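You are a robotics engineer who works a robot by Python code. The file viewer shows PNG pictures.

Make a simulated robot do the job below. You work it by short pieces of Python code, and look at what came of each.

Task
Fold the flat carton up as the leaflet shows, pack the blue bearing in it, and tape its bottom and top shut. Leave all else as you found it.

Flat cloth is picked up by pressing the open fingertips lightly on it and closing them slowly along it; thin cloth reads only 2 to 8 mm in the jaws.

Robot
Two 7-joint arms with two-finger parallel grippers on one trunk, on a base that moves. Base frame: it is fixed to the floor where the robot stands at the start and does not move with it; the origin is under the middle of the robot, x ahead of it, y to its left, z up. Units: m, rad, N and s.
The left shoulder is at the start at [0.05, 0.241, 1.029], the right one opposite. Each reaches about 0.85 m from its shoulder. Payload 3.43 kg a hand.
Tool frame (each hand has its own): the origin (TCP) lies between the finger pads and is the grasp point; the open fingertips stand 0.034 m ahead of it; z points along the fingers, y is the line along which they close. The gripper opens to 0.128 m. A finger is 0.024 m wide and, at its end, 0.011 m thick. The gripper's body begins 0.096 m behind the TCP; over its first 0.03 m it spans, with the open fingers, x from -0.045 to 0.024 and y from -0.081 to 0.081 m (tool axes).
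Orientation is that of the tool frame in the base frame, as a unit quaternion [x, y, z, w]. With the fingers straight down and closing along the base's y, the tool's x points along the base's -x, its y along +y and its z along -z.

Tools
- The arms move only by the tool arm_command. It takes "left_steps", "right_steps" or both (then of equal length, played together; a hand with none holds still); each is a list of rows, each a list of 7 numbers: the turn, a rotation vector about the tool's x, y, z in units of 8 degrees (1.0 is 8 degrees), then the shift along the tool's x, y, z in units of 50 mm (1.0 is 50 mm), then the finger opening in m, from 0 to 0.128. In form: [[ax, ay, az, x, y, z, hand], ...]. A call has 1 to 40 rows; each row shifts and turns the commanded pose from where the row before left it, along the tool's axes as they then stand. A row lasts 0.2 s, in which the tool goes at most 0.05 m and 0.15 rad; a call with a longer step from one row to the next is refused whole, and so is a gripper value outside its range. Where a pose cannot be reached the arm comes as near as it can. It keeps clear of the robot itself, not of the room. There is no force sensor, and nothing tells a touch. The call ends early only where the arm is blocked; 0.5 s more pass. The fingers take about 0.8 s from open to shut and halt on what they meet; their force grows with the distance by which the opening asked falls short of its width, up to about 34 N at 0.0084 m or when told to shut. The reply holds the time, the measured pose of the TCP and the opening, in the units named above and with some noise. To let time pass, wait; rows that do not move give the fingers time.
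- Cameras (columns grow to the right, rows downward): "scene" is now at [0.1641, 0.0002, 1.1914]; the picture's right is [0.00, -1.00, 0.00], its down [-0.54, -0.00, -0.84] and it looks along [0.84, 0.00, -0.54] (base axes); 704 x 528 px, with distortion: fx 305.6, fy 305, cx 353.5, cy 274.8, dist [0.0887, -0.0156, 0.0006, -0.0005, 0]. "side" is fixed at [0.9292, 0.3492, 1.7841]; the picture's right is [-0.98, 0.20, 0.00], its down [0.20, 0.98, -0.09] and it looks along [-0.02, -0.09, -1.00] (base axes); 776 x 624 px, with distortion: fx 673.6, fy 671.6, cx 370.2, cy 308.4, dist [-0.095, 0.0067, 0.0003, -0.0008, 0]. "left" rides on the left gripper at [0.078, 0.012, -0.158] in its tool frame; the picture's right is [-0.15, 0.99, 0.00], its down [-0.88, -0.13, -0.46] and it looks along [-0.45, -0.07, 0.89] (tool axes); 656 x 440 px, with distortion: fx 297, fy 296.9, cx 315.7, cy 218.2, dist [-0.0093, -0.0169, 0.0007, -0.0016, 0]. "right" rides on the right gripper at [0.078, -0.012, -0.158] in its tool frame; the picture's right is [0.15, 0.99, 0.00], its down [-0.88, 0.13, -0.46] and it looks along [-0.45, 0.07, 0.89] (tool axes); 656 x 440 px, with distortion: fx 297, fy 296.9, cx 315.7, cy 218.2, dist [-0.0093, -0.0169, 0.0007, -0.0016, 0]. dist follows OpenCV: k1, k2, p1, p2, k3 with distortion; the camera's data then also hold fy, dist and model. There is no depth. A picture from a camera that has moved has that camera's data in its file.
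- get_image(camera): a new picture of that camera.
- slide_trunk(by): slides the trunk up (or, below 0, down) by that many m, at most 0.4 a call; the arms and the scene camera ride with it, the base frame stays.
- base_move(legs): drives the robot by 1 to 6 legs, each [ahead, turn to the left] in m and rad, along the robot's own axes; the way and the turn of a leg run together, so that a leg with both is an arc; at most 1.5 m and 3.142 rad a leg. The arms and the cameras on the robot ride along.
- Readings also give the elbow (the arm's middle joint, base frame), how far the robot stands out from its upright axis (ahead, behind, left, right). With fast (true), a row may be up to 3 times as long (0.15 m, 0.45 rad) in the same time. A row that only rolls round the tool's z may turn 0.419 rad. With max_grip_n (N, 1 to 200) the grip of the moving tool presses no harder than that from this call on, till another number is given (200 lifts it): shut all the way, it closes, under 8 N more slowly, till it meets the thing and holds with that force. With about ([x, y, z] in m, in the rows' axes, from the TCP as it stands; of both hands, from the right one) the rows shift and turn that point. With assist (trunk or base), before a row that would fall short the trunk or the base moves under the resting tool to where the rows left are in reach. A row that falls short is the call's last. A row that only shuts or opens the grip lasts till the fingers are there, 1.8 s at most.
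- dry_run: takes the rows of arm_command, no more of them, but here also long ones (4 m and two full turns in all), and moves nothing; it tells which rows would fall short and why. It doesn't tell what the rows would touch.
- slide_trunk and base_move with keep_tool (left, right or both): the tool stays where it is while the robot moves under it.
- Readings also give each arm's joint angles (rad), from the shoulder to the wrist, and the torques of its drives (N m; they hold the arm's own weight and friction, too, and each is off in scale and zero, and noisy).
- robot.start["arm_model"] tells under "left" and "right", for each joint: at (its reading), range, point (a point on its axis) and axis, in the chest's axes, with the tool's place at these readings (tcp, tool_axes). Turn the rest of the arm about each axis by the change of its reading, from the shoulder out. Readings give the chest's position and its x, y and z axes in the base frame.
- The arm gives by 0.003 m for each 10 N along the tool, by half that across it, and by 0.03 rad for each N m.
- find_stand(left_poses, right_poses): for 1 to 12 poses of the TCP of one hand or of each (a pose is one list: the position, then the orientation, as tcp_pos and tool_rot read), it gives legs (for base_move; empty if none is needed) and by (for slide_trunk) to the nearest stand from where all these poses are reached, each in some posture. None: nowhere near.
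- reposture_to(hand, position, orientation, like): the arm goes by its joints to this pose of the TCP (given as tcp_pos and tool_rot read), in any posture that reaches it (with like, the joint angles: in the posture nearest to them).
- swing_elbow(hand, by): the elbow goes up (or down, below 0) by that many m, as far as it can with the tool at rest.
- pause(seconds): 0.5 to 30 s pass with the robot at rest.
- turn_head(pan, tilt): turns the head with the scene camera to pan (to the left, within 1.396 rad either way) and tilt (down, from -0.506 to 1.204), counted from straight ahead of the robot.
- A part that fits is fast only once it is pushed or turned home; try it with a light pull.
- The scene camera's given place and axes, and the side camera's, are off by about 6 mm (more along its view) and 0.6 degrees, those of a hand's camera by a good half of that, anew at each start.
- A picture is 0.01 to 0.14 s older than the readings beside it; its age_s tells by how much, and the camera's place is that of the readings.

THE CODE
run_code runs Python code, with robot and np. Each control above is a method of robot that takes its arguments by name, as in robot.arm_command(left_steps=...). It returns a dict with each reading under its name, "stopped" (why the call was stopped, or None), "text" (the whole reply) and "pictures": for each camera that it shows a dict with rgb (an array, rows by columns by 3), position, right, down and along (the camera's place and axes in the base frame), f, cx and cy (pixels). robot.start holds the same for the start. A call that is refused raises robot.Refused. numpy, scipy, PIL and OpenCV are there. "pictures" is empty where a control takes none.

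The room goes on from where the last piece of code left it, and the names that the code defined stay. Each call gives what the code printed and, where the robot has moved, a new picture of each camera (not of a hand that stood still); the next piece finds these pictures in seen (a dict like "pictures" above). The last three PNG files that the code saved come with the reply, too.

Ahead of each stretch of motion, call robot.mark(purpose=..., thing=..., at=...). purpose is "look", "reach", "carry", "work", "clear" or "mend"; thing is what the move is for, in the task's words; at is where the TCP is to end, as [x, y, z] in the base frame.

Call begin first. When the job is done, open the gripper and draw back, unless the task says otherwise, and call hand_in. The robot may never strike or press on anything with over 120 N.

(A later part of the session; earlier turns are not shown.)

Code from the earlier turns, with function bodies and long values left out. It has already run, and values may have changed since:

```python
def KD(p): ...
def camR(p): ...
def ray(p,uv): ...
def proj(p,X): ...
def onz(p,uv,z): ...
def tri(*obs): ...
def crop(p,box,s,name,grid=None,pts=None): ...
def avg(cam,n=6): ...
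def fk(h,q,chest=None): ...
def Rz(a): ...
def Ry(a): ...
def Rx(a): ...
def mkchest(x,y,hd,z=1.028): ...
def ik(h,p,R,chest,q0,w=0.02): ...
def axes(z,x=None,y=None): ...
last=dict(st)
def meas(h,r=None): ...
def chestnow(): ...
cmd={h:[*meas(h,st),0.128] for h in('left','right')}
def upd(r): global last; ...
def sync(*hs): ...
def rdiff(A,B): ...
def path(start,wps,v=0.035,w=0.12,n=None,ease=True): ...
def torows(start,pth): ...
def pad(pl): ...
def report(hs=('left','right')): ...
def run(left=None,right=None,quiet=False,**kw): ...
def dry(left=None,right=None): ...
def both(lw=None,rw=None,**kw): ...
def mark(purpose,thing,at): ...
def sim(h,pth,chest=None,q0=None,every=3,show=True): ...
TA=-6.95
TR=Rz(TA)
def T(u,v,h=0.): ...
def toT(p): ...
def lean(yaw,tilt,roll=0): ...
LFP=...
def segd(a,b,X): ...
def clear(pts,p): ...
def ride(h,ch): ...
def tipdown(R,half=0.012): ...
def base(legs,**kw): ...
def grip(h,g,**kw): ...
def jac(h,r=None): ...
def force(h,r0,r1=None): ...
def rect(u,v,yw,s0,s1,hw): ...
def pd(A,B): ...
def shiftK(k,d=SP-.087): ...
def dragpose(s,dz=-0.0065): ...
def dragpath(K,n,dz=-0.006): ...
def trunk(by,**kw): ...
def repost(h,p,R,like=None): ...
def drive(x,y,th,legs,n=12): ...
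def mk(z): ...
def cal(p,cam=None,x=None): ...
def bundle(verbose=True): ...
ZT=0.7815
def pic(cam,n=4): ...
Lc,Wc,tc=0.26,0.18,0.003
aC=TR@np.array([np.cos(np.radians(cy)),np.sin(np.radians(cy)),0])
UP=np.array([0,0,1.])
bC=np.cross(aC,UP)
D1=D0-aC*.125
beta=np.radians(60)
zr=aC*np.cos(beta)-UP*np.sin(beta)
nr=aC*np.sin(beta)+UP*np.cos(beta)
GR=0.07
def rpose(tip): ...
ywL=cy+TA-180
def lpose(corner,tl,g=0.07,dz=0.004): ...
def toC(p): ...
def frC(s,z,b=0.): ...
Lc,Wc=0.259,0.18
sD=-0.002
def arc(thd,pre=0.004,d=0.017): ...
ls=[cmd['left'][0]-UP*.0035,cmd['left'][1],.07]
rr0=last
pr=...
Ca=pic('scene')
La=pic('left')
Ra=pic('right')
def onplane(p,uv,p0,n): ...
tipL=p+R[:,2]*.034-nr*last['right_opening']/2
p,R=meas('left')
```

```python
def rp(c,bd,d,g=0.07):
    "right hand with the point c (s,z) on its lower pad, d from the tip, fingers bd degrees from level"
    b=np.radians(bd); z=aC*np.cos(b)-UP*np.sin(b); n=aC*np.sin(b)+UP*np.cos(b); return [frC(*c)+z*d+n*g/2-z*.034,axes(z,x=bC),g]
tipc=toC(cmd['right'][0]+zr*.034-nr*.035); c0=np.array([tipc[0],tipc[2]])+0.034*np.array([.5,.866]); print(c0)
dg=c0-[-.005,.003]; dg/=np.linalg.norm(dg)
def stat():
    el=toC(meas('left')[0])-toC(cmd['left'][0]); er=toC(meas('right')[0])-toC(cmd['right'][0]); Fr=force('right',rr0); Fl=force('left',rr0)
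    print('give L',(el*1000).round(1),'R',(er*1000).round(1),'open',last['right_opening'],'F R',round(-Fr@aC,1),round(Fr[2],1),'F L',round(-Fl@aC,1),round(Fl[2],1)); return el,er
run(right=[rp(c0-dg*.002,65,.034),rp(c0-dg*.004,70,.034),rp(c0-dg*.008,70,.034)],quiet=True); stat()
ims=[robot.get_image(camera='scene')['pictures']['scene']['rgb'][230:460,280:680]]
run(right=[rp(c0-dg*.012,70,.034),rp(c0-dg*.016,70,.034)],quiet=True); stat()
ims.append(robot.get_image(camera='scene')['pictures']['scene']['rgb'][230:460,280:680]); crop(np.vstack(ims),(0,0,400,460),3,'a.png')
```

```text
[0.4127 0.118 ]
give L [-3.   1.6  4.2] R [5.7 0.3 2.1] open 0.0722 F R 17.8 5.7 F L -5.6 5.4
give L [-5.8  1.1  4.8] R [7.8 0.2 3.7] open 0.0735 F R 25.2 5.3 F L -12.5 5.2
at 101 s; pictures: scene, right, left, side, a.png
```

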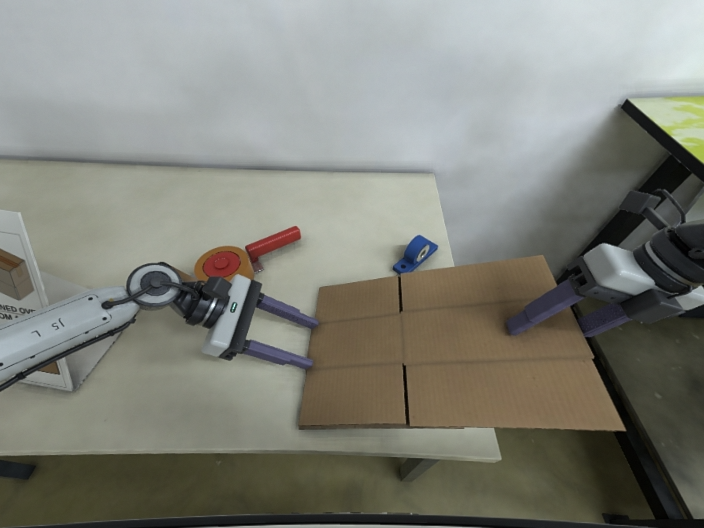

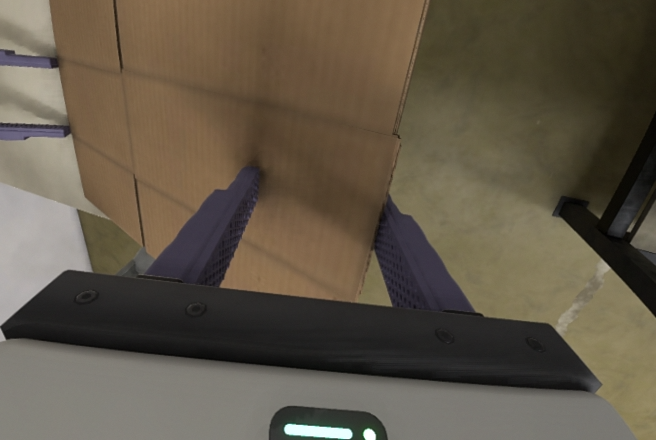

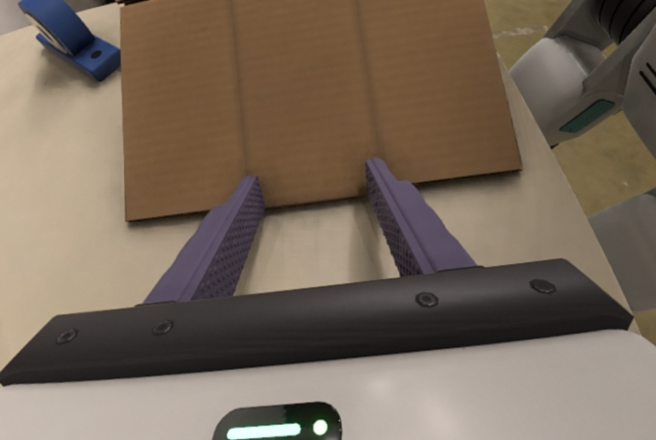

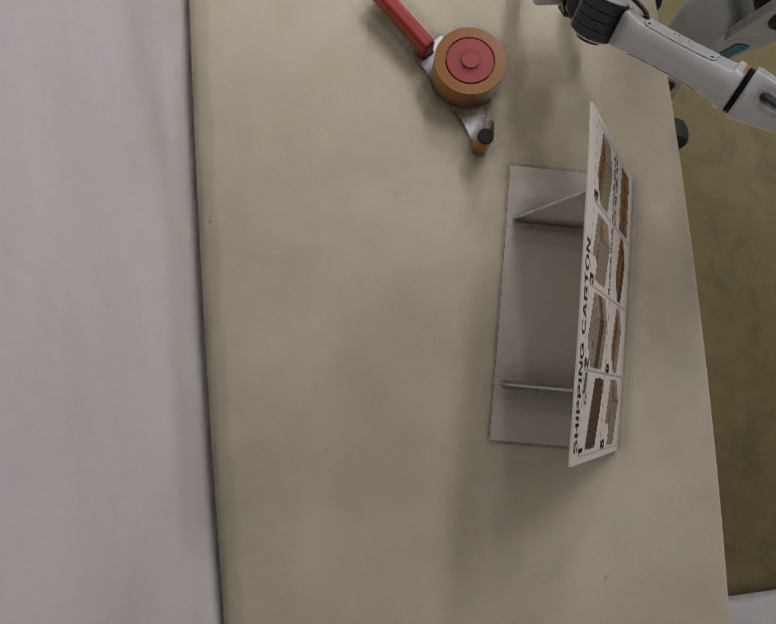

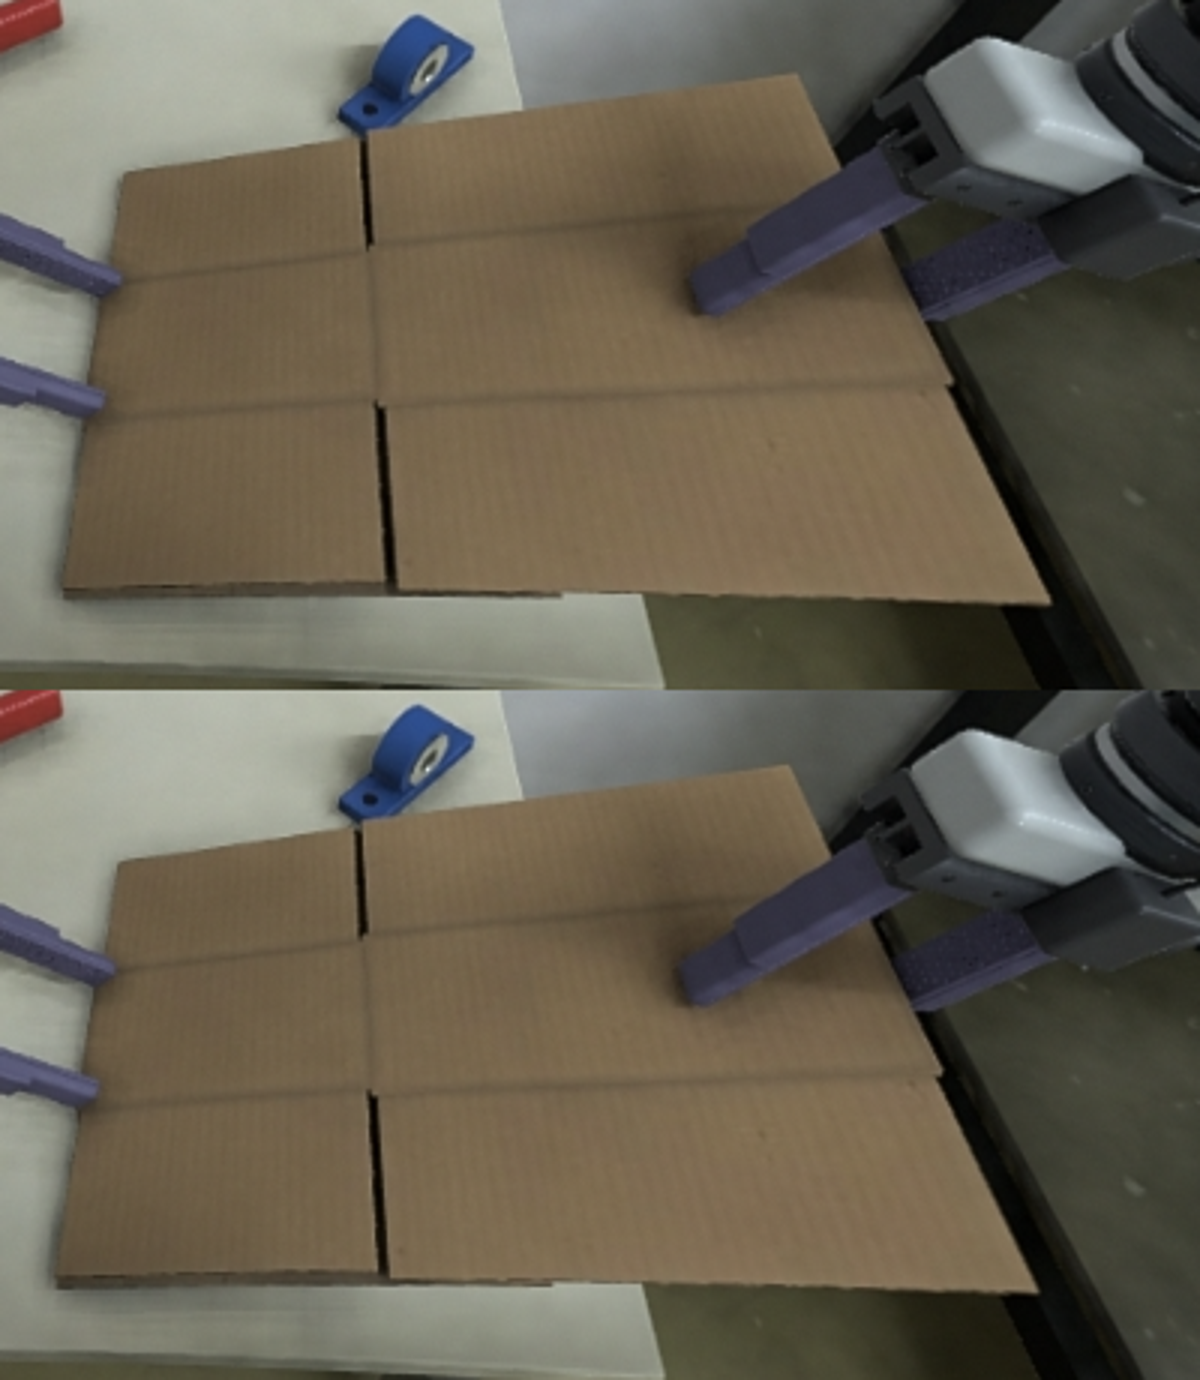

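```python
Cb=pic('scene');Rb_=pic('right'); crop(Cb,(285,240,655,450),4.2,'a.png',10); crop(Rb_,(40,0,440,310),4,'b.png',10)
p,R=meas('right'); g=last['right_opening']; sg=np.sign(R[:,1]@nr); print('lower tip',toC(p+R@[0,-sg*g/2,.034]),'upper tip',toC(p+R@[0,sg*g/2,.034]))
p,R=meas('left'); print('left corner',toC(p+R@[-.012,0,.034]))
```

```text
lower tip [0.3954 0.0003 0.085 ] upper tip [0.3262 0.0005 0.1097]
left corner [-0.0112  0.0011  0.0046]
at 101 s; pictures: a.png, b.png
```

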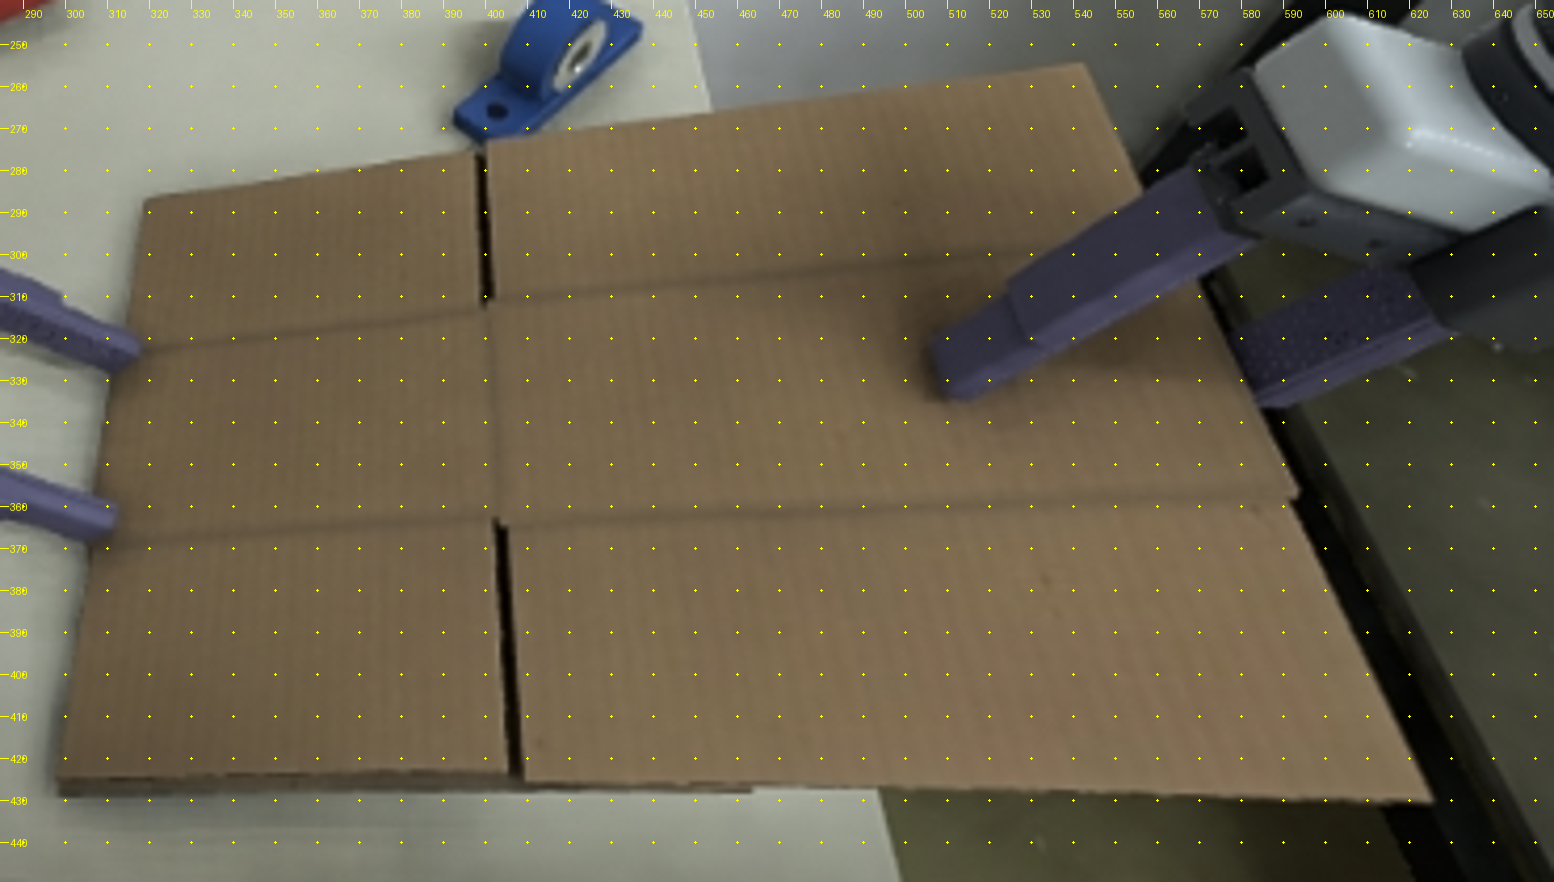

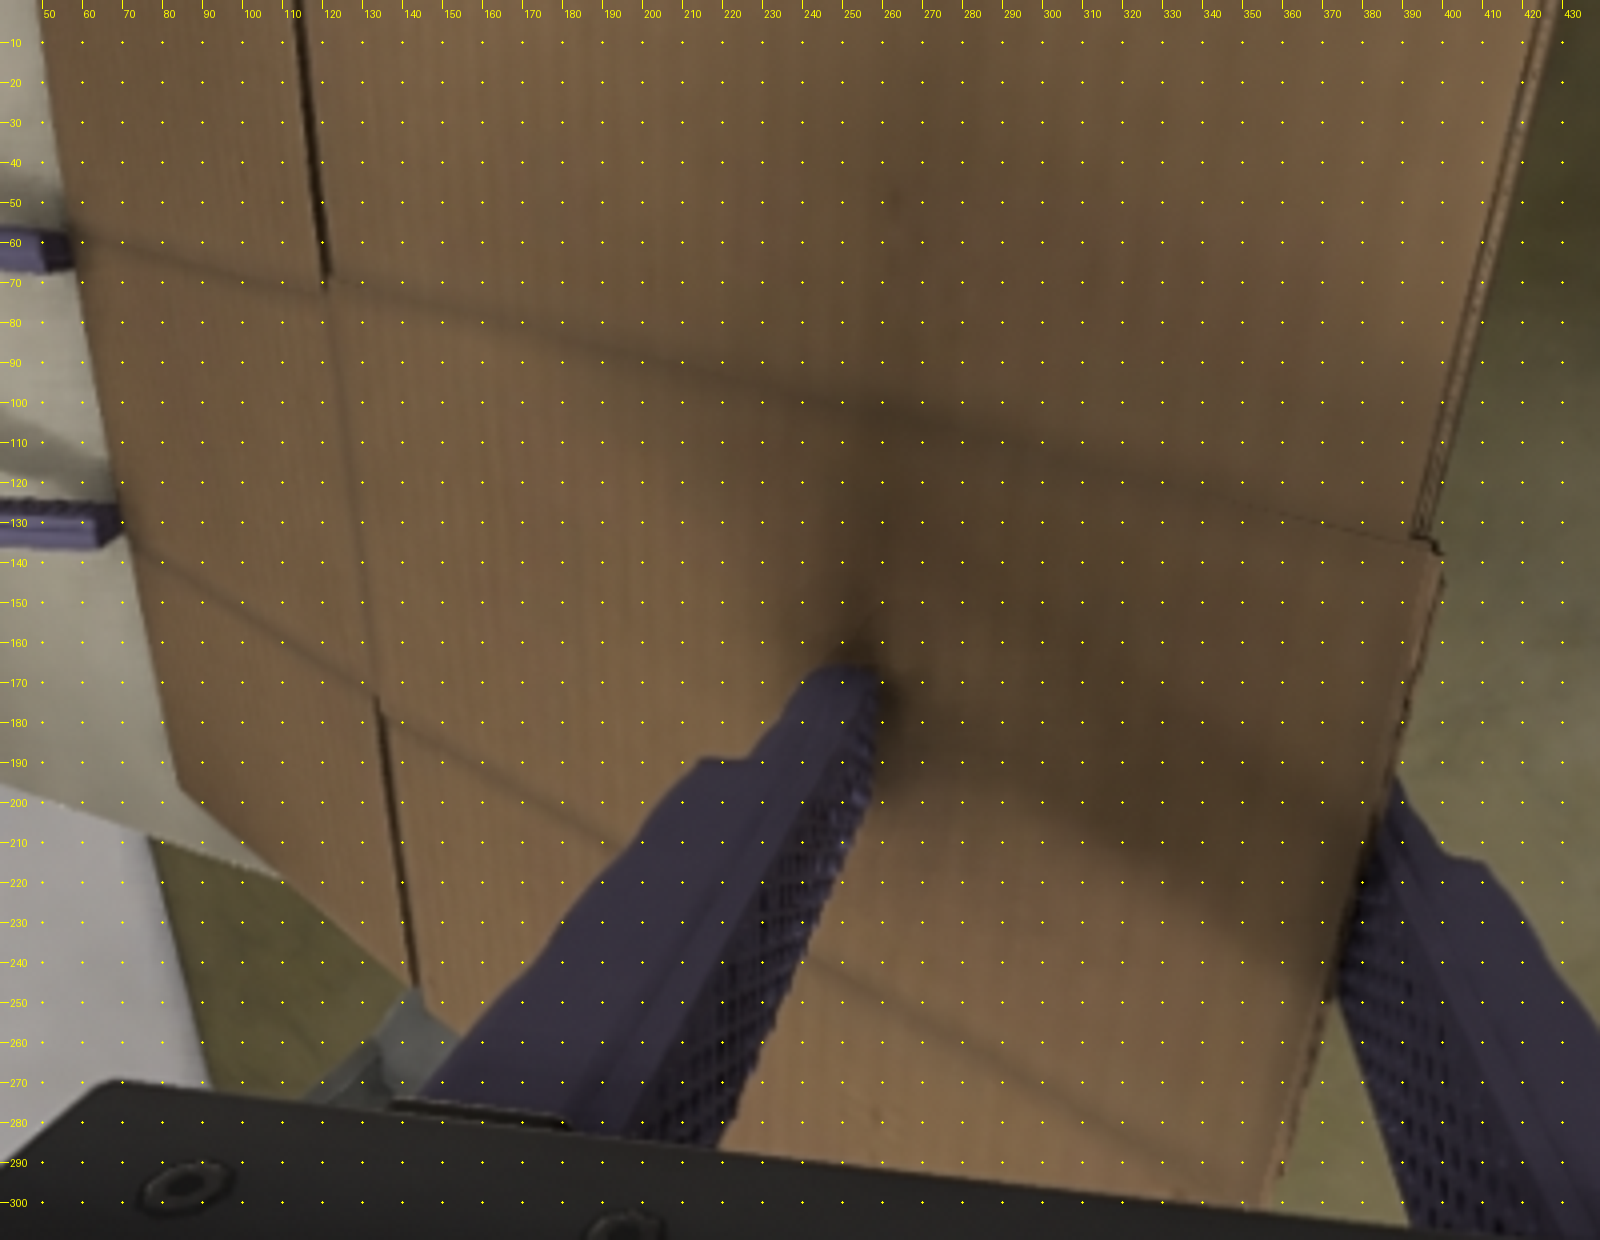

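```python
def dirT(a): return TR@np.array([np.cos(np.radians(a)),np.sin(np.radians(a)),0])
ch=chestnow()
for nm,sgn,Du,Dv,yw in [('far',1,.275,-.13,90),('far',1,.28,-.14,80),('near',-1,.10,-.13,90),('near',-1,.13,-.12,85)]:
    a=dirT(yw); b=np.cross(a,UP); Dp=T(Du,Dv); print(nm,Du,Dv,yw)
    Rh=axes(a,x=UP*sgn); q=last['right_joint angles']; q,_,_=ik('right',Dp-a*.435+UP*.16,axes(a,x=b),ch,q)
    for th in (0,45,90,115):
        t=np.radians(th); p=Dp-a*(Lc+Wc*np.cos(t)+.01)-sgn*b*(Wc*np.sin(t)+(.03 if th else 0))+UP*.145
        q,e,er=ik('right',p,Rh,ch,q); pts=fk('right',q,ch)[2]; print('  R',th,np.round(q,2),'%.3f %.2f'%(e,er),'elb',toT(pts[3]).round(2),'wr',toT(pts[5]).round(2))
    q=last['left_joint angles']
    for s,h in ((.28,.34),(.28,.28),(.22,.2)):
        q,e,er=ik('left',Dp-a*s+UP*h,lean(yw+TA-180,10,180),ch,q); pts=fk('left',q,ch)[2]; print('  L',h,np.round(q,2),'%.3f %.2f'%(e,er),'elb',toT(pts[3]).round(2),'wr',toT(pts[5]).round(2))
```

```text
far 0.275 -0.13 90
  R 0 [ 0.65  0.74 -0.59  0.82 -0.66  1.7  -1.83] 0.000 0.00 elb [-0.01 -0.76  0.23] wr [ 0.27 -0.81  0.14]
  R 45 [-0.04  1.1  -0.43  1.67 -0.44  1.26 -1.95] 0.000 0.00 elb [-0.15 -0.84  0.26] wr [ 0.12 -0.76  0.14]
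  R 90 [-0.07  0.98 -0.58  2.01 -0.63  0.87 -1.88] 0.000 0.00 elb [-0.16 -0.82  0.23] wr [ 0.07 -0.64  0.14]
  R 115 [ 0.13  0.8  -0.78  1.99 -0.82  0.71 -1.71] 0.000 0.00 elb [-0.12 -0.78  0.19] wr [ 0.08 -0.56  0.14]
  L 0.34 [ 1.79 -0.12 -1.32  0.93 -1.44  1.72 -0.5 ] 0.000 0.00 elb [ 0.12 -0.13  0.48] wr [ 0.27 -0.37  0.57]
  L 0.28 [ 1.68 -0.07 -1.38  1.04 -1.49  1.63 -0.46] 0.000 0.00 elb [ 0.12 -0.12  0.45] wr [ 0.28 -0.37  0.51]
  L 0.2 [ 1.53  0.14 -1.45  1.29 -1.56  1.52 -0.45] 0.000 0.00 elb [ 0.13 -0.05  0.4 ] wr [ 0.28 -0.31  0.43]
far 0.28 -0.14 80
  R 0 [ 0.25  1.11 -0.65  1.4  -0.28  1.28 -2.  ] 0.000 0.00 elb [-0.11 -0.84  0.27] wr [ 0.16 -0.81  0.14]
  R 45 [-0.16  1.43 -0.76  1.99  0.07  0.93 -2.54] 0.000 0.00 elb [-0.16 -0.87  0.35] wr [ 0.02 -0.74  0.14]
  R 90 [-0.    1.14 -0.97  2.21 -0.15  0.47 -2.47] 0.000 0.00 elb [-0.15 -0.84  0.27] wr [-0.01 -0.6   0.14]
  R 115 [ 0.28  0.91 -1.19  2.15 -0.23  0.27 -2.35] 0.000 0.00 elb [-0.1  -0.8   0.22] wr [ 0.02 -0.53  0.14]
  L 0.34 [ 1.78 -0.07 -1.31  1.13 -1.39  1.73 -0.52] 0.000 0.00 elb [ 0.12 -0.12  0.48] wr [ 0.24 -0.38  0.57]
  L 0.28 [ 1.67 -0.03 -1.38  1.22 -1.45  1.63 -0.49] 0.000 0.00 elb [ 0.13 -0.1   0.45] wr [ 0.24 -0.38  0.51]
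  L 0.2 [ 1.53  0.16 -1.45  1.41 -1.54  1.52 -0.53] 0.000 0.00 elb [ 0.13 -0.04  0.4 ] wr [ 0.25 -0.32  0.43]
near 0.1 -0.13 90
  R 0 [ 0.79  1.39 -1.59  1.6   0.02  1.34  0.77] 0.000 0.00 elb [-0.11 -0.86  0.36] wr [ 0.1  -0.81  0.15]
  R 45 [ 1.    0.94 -1.56  1.11  0.01  1.38  1.01] 0.000 0.00 elb [ 0.  -0.8  0.3] wr [ 0.26 -0.76  0.15]
  R 90 [ 1.06  0.65 -1.56  1.01  0.01  1.18  1.06] 0.000 0.00 elb [ 0.06 -0.73  0.28] wr [ 0.31 -0.64  0.15]
  R 115 [ 1.04  0.58 -1.56  1.15  0.01  0.97  1.04] 0.000 0.00 elb [ 0.07 -0.71  0.28] wr [ 0.29 -0.56  0.15]
  L 0.34 [ 1.84  0.05 -1.31  1.7  -1.28  1.62  0.11] 0.000 0.00 elb [ 0.12 -0.08  0.5 ] wr [ 0.1  -0.37  0.57]
  L 0.28 [ 1.74  0.07 -1.41  1.78 -1.39  1.53  0.14] 0.000 0.00 elb [ 0.12 -0.07  0.47] wr [ 0.1  -0.37  0.51]
  L 0.2 [ 1.61  0.28 -1.54  2.   -1.54  1.42  0.13] 0.000 0.00 elb [ 0.12 -0.01  0.42] wr [ 0.1  -0.31  0.43]
near 0.13 -0.12 85
  R 0 [ 0.79  1.44 -1.65  1.72  0.1   1.22  0.68] 0.000 0.00 elb [-0.12 -0.87  0.37] wr [ 0.07 -0.8   0.15]
  R 45 [ 1.01  1.02 -1.62  1.24  0.09  1.26  0.95] 0.000 0.00 elb [-0.01 -0.81  0.31] wr [ 0.23 -0.76  0.15]
  R 90 [ 1.07  0.71 -1.61  1.1   0.1   1.08  1.  ] 0.000 0.00 elb [ 0.05 -0.75  0.29] wr [ 0.3  -0.64  0.15]
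  R 115 [ 1.06  0.61 -1.6   1.2   0.1   0.89  0.98] 0.000 0.00 elb [ 0.07 -0.72  0.28] wr [ 0.28 -0.56  0.15]
  L 0.34 [ 1.82  0.09 -1.3   1.7  -1.27  1.64  0.  ] 0.000 0.00 elb [ 0.12 -0.07  0.49] wr [ 0.11 -0.36  0.57]
  L 0.28 [ 1.73  0.11 -1.4   1.79 -1.38  1.55  0.02] 0.000 0.00 elb [ 0.12 -0.06  0.46] wr [ 0.11 -0.36  0.51]
  L 0.2 [ 1.59  0.31 -1.52  1.98 -1.53  1.44 -0.02] 0.000 0.00 elb [0.12 0.   0.42] wr [ 0.11 -0.3   0.43]
at 101 s; pictures: none, as the robot has not moved
```

```python
c1=c0+dg*0.000
pr=[rp(c0-dg*.008,68,.034),rp(c0-dg*.002,63,.034)]+[rp(c1,b,d) for b,d in[(56,.035),(48,.036),(40,.037),(32,.038),(25,.039),(20,.040),(19,.040)]]
if dry(right=pr):
    mark('mend','flat carton',pr[-1][0]); run(right=pr); grip('right',0.0)
```

```text
dry 9 rows: every row is in reach
t 103.1 chest [0.102, -0.2936, 1.1934]
right p [ 0.4525 -0.6518  0.9317] err mm [0.8 1.  1. ] rot err [0.1 0.2 0.3] open 0.0705 
   q [0.922, 1.401, -1.415, 1.459, -0.305, 1.326, -0.442] elbow [0.1576, -0.845, 1.1523] tau [6.05, 5.9, 7.85, 1.29, 1.4, 0.53, -0.04]
t 104.2 chest [0.1019, -0.2936, 1.1933]
right p [ 0.4504 -0.6526  0.9304] err mm [-1.3  0.2 -0.3] rot err [-0.7  0.2  0.4] open 0.0081 
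   q [0.925, 1.403, -1.414, 1.464, -0.319, 1.319, -0.433] elbow [0.1602, -0.8454, 1.153] tau [6.08, 4.62, 8.54, 1.86, 2.3, 0.88, 0.03]
at 104 s; pictures: scene, right, left, side
```

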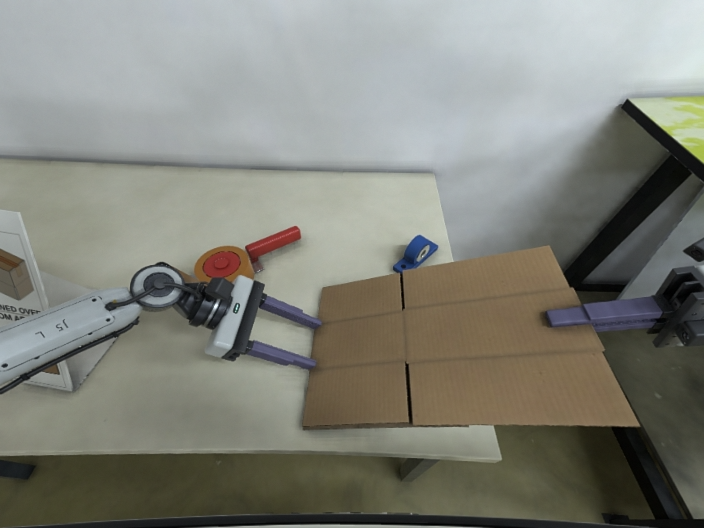

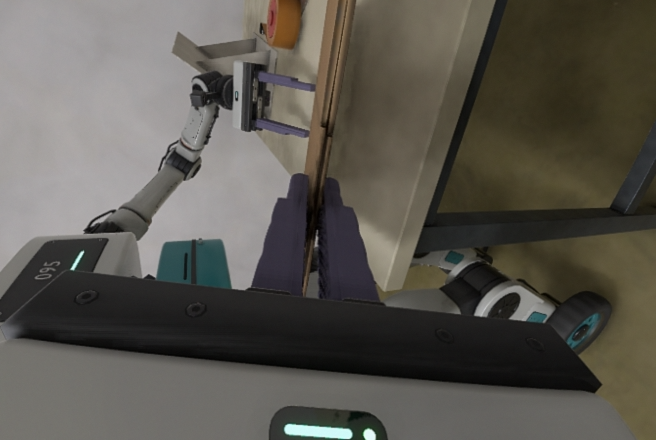

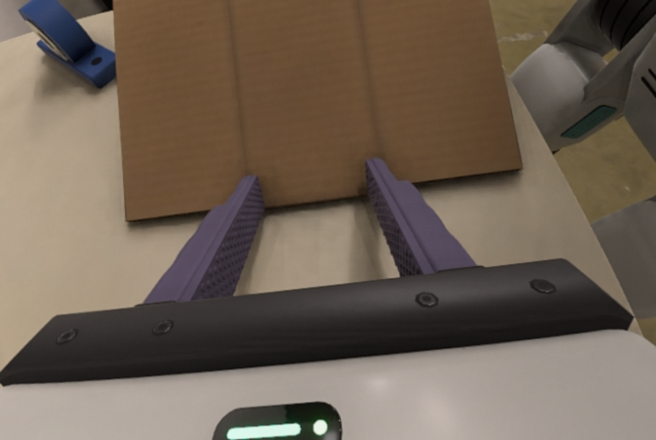

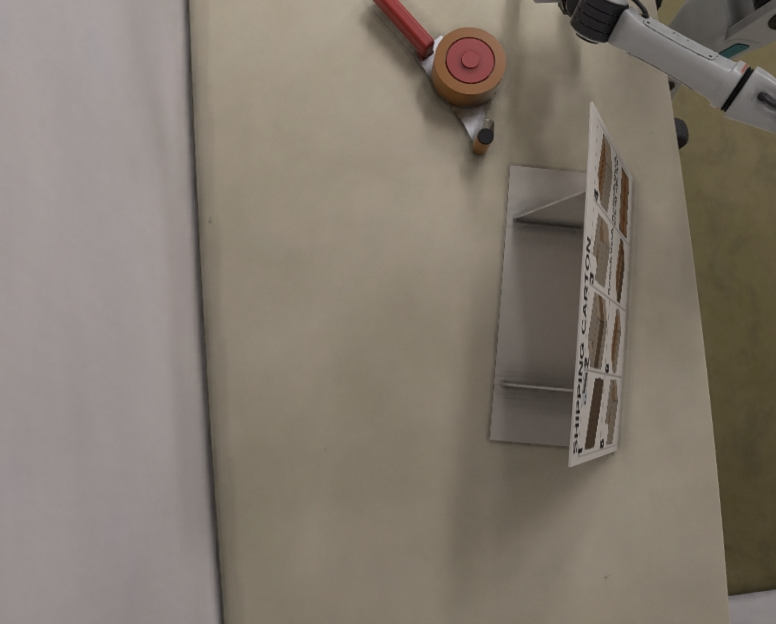

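```python
Rc_=pic('right'); Cc=pic('scene'); crop(Rc_,(270,0,390,200),7,'a.png',10)
pA,RA=meas('right')
Aa=onplane(Cc,(573.5,287.5),pA+RA[:,1]*np.sign(RA[2,1])*.004,RA[:,1]); Ab=onplane(Cc,(605,350),pA+RA[:,1]*np.sign(RA[2,1])*.004,RA[:,1]); print('A edge in tool',(Aa-pA)@RA,(Ab-pA)@RA)
Dq=[frC(-.004,.004,b) for b in(-.14,.14)]; print('D in tool',(np.array(Dq)-pA)@RA)
CP=np.array([[x,0,z] for x in np.linspace(-.142,.142,9) for z in np.linspace(-.005,.434,12)])
def handpts(p,R,g):
    P_=[[x,s*(g/2+.011),z] for x in(-.012,.012) for s in(-1,1) for z in np.linspace(-.096,.037,6)]+[[x,y,z] for x in(-.045,.024) for y in(-.081,0,.081) for z in(-.096,-.13,-.16)]+[[.1,0,-.15],[.1,0,-.19],[.06,0,-.15]]+[[.055*np.cos(a),.055*np.sin(a),z] for a in np.linspace(0,6.28,8) for z in(-.2,-.28)]
    return p+np.array(P_)@R.T
aU=dirT(85); bU=np.cross(aU,UP); DU=T(.275,-.13); RU=axes(aU,x=UP); pU=DU-aU*.434+UP*(.142+.012)
Rl=lean(85+TA-180,10,180); pL=DU-aU*.285+bU*.035+UP*.365
wl=[(cmd['left'][0]-cmd['left'][1][:,2]*.06+UP*.02,),(T(.19,-.10,.22),lean(ywL,30,180)),(T(.22,-.13,.37),lean(ywL,20,180)),(pL,Rl,.06)]
Rmid=axes(aC,x=bC); wr=[(cmd['right'][0]+UP*.02,Rmid),(T(.2,-.61,.175),axes(dirT(87),x=bC+UP)),(pU,RU)]
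PL=path(cmd['left'],wl,v=.045); PR=[cmd['right']]*2+path(cmd['right'],wr,w=.11,v=.03)
pl,n=pad(dict(left=PL,right=PR)); print(n,len(PL),len(PR))
print([round(pd(handpts(*l),r[0]+CP@r[1].T),3) for l,r in zip(pl['left'],pl['right'])]); print([round((r[0]+CP@r[1].T)[:,2].min()-ZT,3) for r in pl['right']])
o=sim('left',PL,every=5); print(min(clear(x[1],p[0]) for x,p in zip(o,PL)),min(pd(handpts(*l),LFP) for l in PL)); sim('right',PR,every=5); dry(**pl)
```

```text
A edge in tool [ 0.0514 -0.004  -0.0146] [-0.0505 -0.004  -0.0132]
D in tool [[-0.1356  0.0012  0.4261]
 [ 0.1444  0.0013  0.424 ]]
21 20 21
[np.float64(0.011), np.float64(0.031), np.float64(0.049), np.float64(0.048), np.float64(0.051), np.float64(0.067), np.float64(0.078), np.float64(0.087), np.float64(0.106), np.float64(0.119), np.float64(0.116), np.float64(0.096), np.float64(0.074), np.float64(0.06), np.float64(0.045), np.float64(0.038), np.float64(0.037), np.float64(0.048), np.float64(0.038), np.float64(0.031), np.float64(0.031)]
[np.float64(0.008), np.float64(0.008), np.float64(0.027), np.float64(0.073), np.float64(0.127), np.float64(0.167), np.float64(0.152), np.float64(0.138), np.float64(0.124), np.float64(0.11), np.float64(0.097), np.float64(0.086), np.float64(0.075), np.float64(0.063), np.float64(0.052), np.float64(0.042), np.float64(0.033), np.float64(0.025), np.float64(0.018), np.float64(0.013), np.float64(0.012)]
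0 [ 0.66  0.9  -1.1   1.72 -1.26  0.91 -1.28] err 0.000 0.00 elbow [0.33 0.16 1.04] wrist [ 0.54 -0.04  0.97]
5 [ 1.02  1.13 -0.99  1.9  -1.27  1.34 -0.95] err 0.000 0.00 elbow [0.33 0.2  1.13] wrist [0.56 0.01 1.16]
10 [ 1.58  0.78 -0.99  1.66 -1.26  1.87 -0.62] err 0.000 0.00 elbow [0.42 0.13 1.21] wrist [ 0.58 -0.07  1.37]
15 [ 1.69  0.34 -1.13  1.38 -1.41  1.85 -0.53] err 0.000 0.00 elbow [ 0.48 -0.    1.24] wrist [ 0.6  -0.24  1.38]
19 [ 1.82 -0.23 -1.23  0.71 -1.5   1.8  -0.68] err 0.000 0.00 elbow [ 0.45 -0.17  1.27] wrist [ 0.61 -0.41  1.38]
0.115 0.04895545731094913
0 [ 0.91  1.41 -1.42  1.46 -0.3   1.32 -0.45] err 0.000 0.00 elbow [ 0.16 -0.84  1.15] wrist [ 0.42 -0.87  1.01]
5 [ 0.8   1.3  -1.41  1.28 -0.02  1.55 -0.63] err 0.000 0.00 elbow [ 0.18 -0.84  1.12] wrist [ 0.42 -0.89  0.95]
10 [ 0.78  1.26 -1.33  1.29 -0.04  1.49 -1.12] err 0.000 0.00 elbow [ 0.19 -0.83  1.12] wrist [ 0.44 -0.87  0.96]
15 [ 0.75  1.18 -1.24  1.28 -0.08  1.41 -1.61] err 0.000 0.00 elbow [ 0.2  -0.83  1.1 ] wrist [ 0.46 -0.85  0.95]
20 [ 0.71  1.07 -1.16  1.24 -0.14  1.34 -2.05] err 0.000 0.00 elbow [ 0.22 -0.81  1.07] wrist [ 0.48 -0.82  0.94]
dry 21 rows: every row is in reach
at 104 s; pictures: scene, side, a.png
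```

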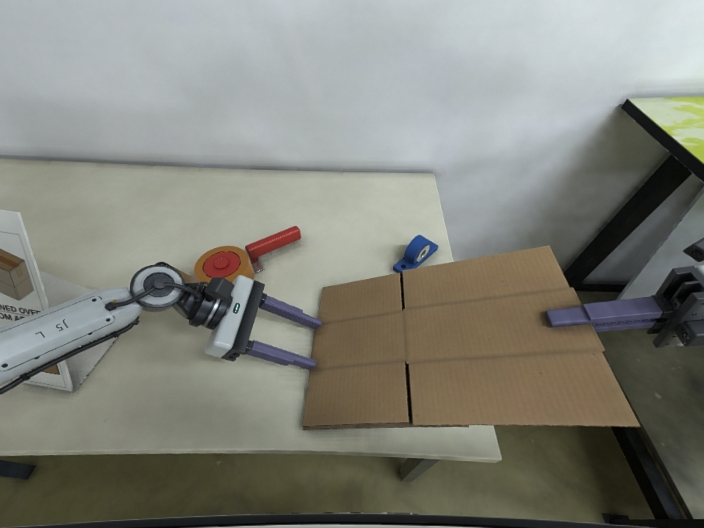

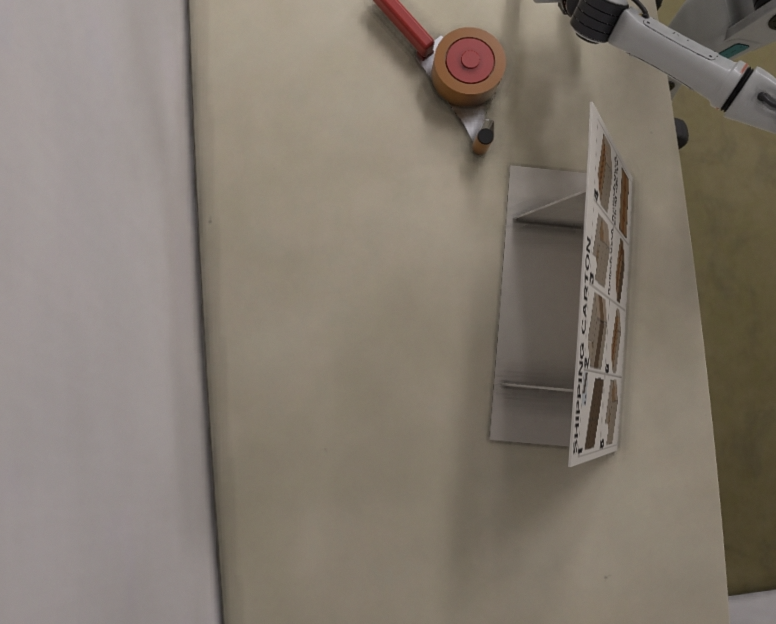

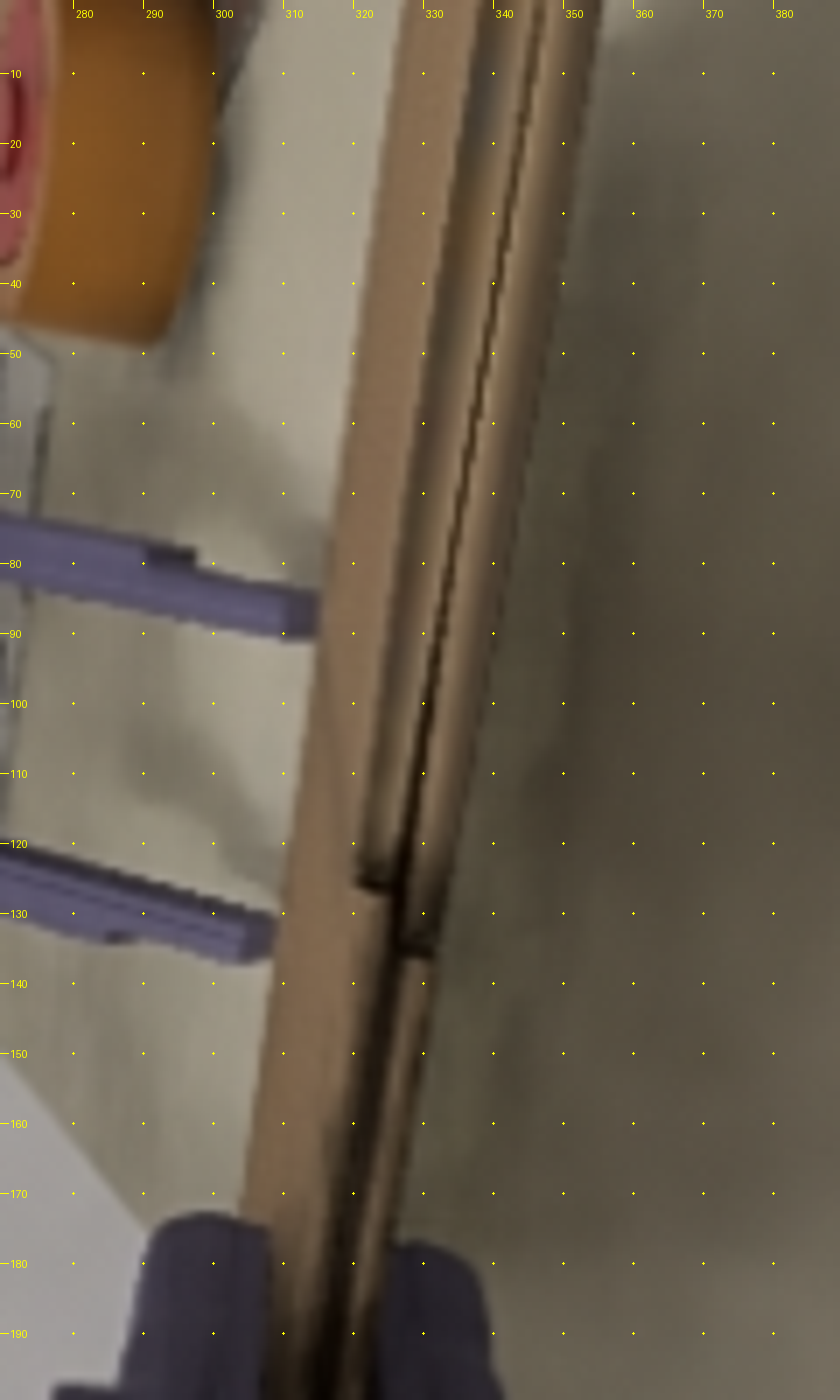

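```python
DU=T(.26,-.125); pU=DU-aU*.425+UP*(.142+.012); pL=DU-aU*.275+bU*.035+UP*.368
wl[-1]=(pL,Rl,.06); wr[-1]=(pU,RU)
PL=path(cmd['left'],wl,v=.045); PR=[cmd['right']]*2+path(cmd['right'],wr,w=.10,v=.03)
pl,n=pad(dict(left=PL,right=PR)); dmin=min([pd(handpts(*l),r[0]+(CP-[0,0,.009])@r[1].T) for l,r in list(zip(pl['left'],pl['right']))[2:]]); print(dmin)
if dmin>.02 and dry(**pl):
    mark('carry','flat carton',pU); run(**pl)
    Cd=pic('scene');Ld=pic('left');Rd_=pic('right'); crop(Ld,(150,0,500,300),4,'a.png',10)
```

```text
0.03538340314613269
dry 23 rows: every row is in reach
t 109.2 chest [0.1016, -0.2945, 1.1905]
left p [ 0.5844 -0.431   1.1483] err mm [-0.9  0.8 -1.2] rot err [-0.   0.2 -0.2] open 0.0607 
   q [1.841, -0.124, -1.3, 0.881, -1.4, 1.78, -0.607] elbow [0.4604, -0.1412, 1.2762] tau [9.28, 3.25, 4.44, -0.24, 0.1, -0.18, -0.08]
right p [ 0.5192 -0.5712  0.9361] err mm [-0.8  0.1  0.6] rot err [0.1 0.2 0.5] open 0.008 
   q [0.75, 1.121, -1.262, 1.346, -0.077, 1.272, -2.094] elbow [0.2112, -0.8209, 1.0824] tau [7.54, 5.14, 7.75, 2.09, 1.9, 1.0, -0.01]
at 109 s; pictures: scene, right, left, side, a.png
```

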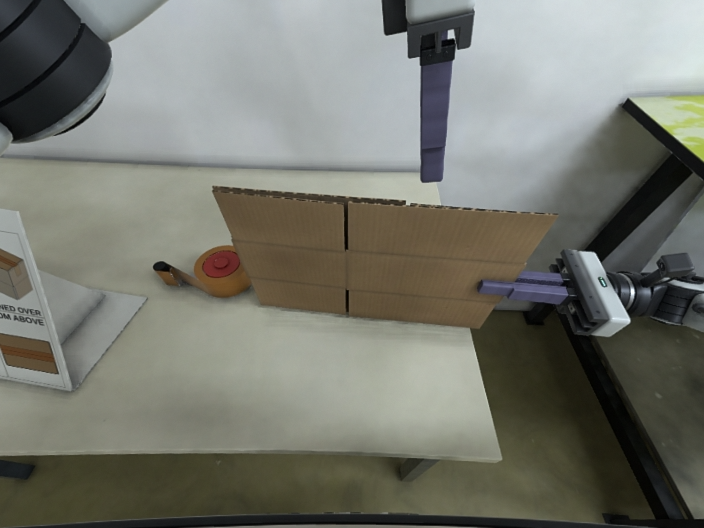

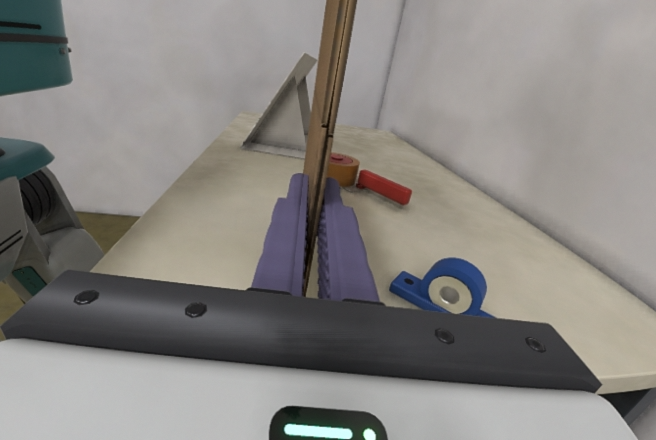

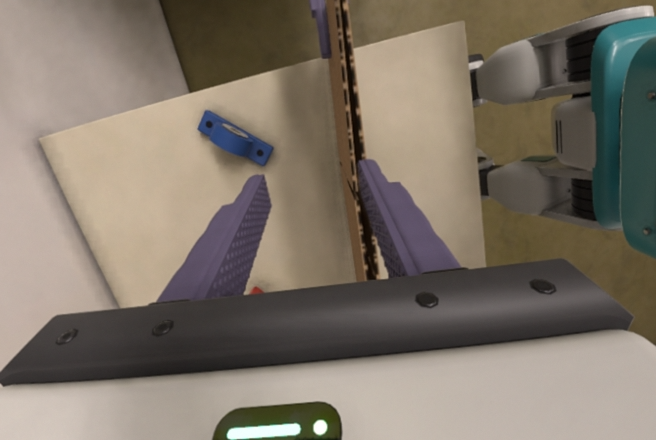

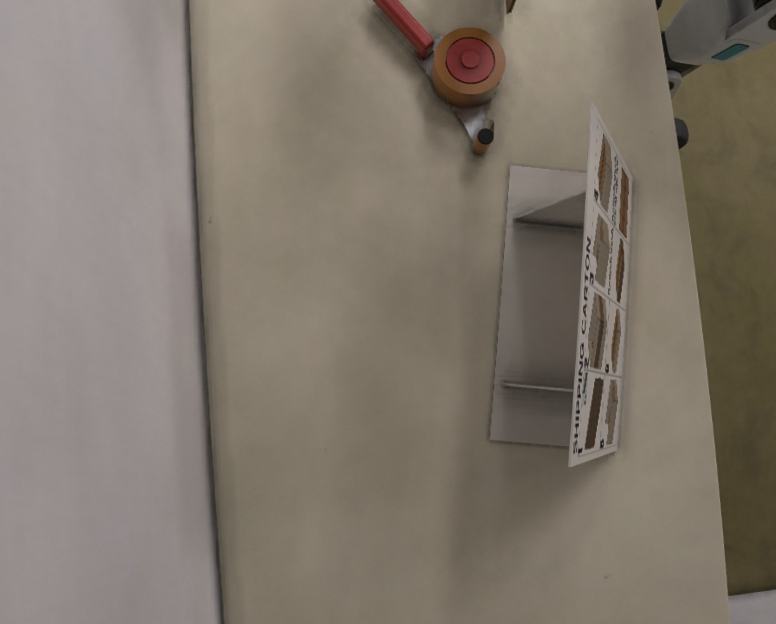

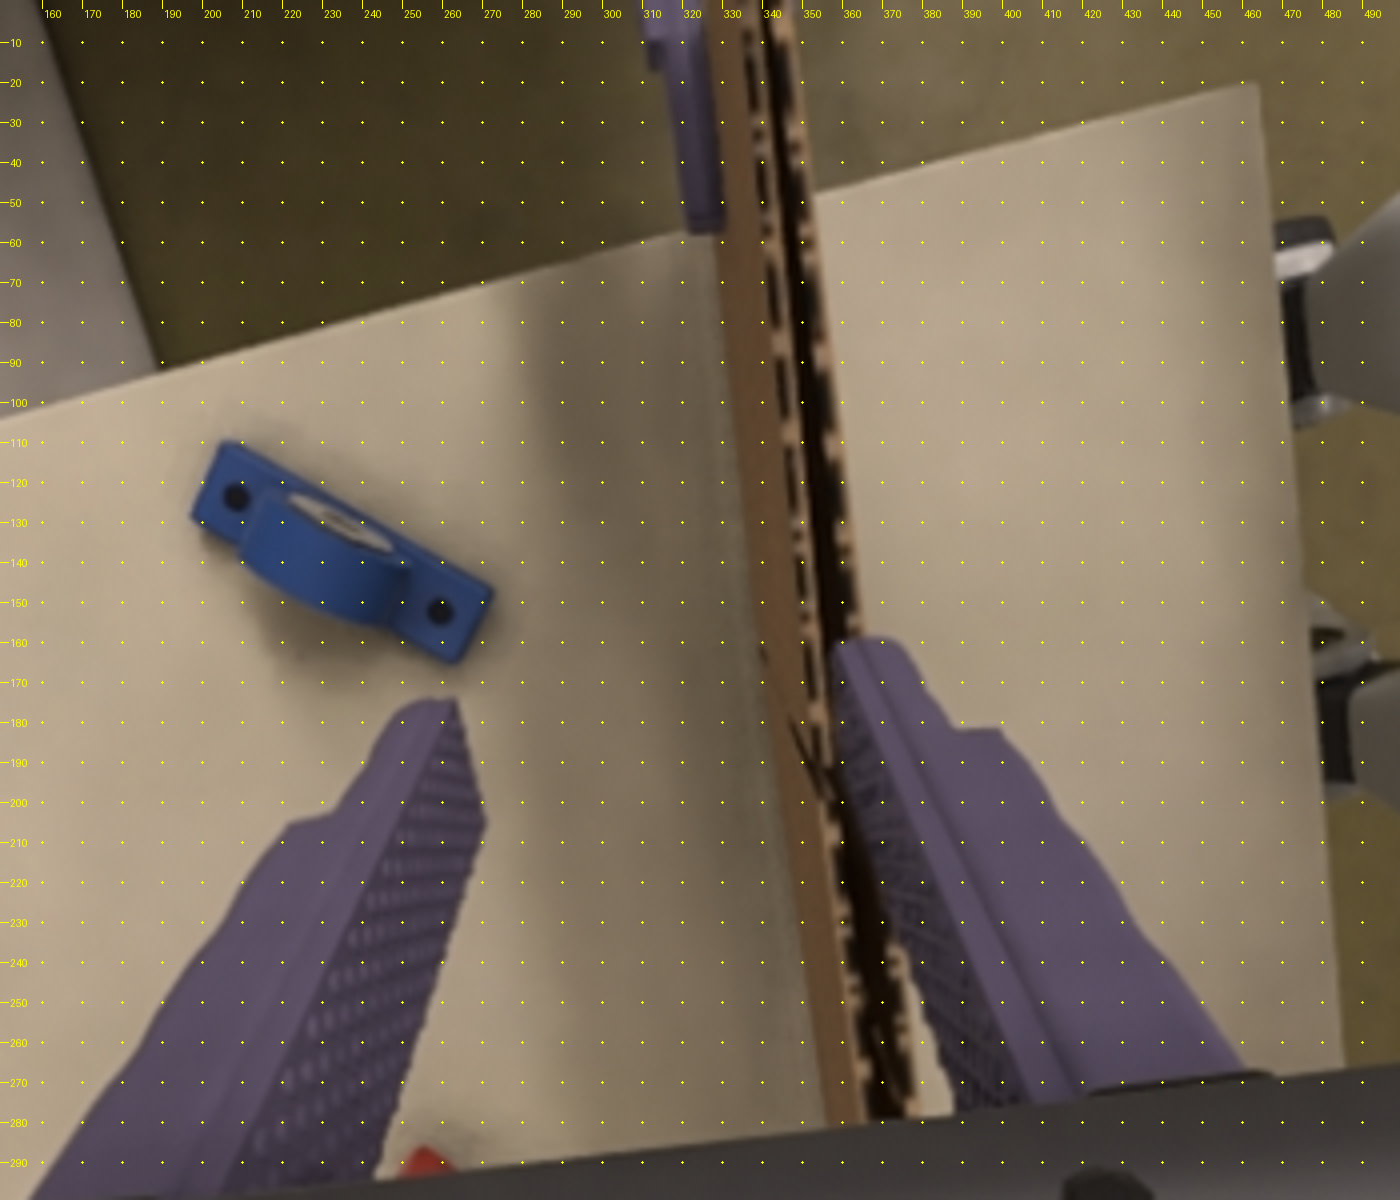

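```python
crop(Cd,(200,160,570,340),4.3,'a.png',10)
def toU(p): d=np.array(p)-DU; return np.array([-d@aU,d@bU,d[2]])
def frU(s,b,z): return DU-aU*s+bU*b+UP*z
for nm,uv,b in [('D top',(212.5,186),.003),('A top',(558,213),-.004),('far slot',(406.5,201.5),.006),('near slot',(346,202),-.006),('D bot',(261,305.5),-.004),('A bot',(480,329),-.004)]: print(nm,toU(onplane(Cd,uv,frU(0,b,0),bU)))
for uv in [(334.5,20),(346,130),(355.5,210),(363,270),(347.5,20),(361,130),(378,270),(355,197)]: print(uv,toU(onz(Ld,uv,ZT+.295)))
print(tri((Cd,(406.5,201.5)),(Ld,(356,199))),toU(tri((Cd,(406.5,201.5)),(Ld,(356,199)))[0]))
p,R=meas('left'); print([toU(p+R@[0,s*.03,.034]) for s in(-1,1)])
```

```text
D top [-0.0021  0.003   0.2949]
A top [ 0.4336 -0.004   0.2986]
far slot [0.2558 0.006  0.2938]
near slot [ 0.178  -0.006   0.2951]
D bot [-0.003  -0.004   0.0112]
A bot [ 0.4364 -0.004   0.0098]
(334.5, 20) [0.3874 0.0045 0.295 ]
(346, 130) [0.3123 0.0058 0.295 ]
(355.5, 210) [0.2473 0.0059 0.295 ]
(363, 270) [0.1909 0.0055 0.295 ]
(347.5, 20) [ 0.386  -0.0045  0.295 ]
(361, 130) [ 0.3106 -0.0056  0.295 ]
(378, 270) [ 0.189  -0.0077  0.295 ]
(355, 197) [0.2584 0.005  0.295 ]
(array([ 0.5593, -0.407 ,  1.0762]), [0.0004, 0.0004]) [0.2561 0.0045 0.2947]
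[array([0.2804, 0.0639, 0.3332]), array([0.2802, 0.0039, 0.3334])]
at 109 s; pictures: a.png
```

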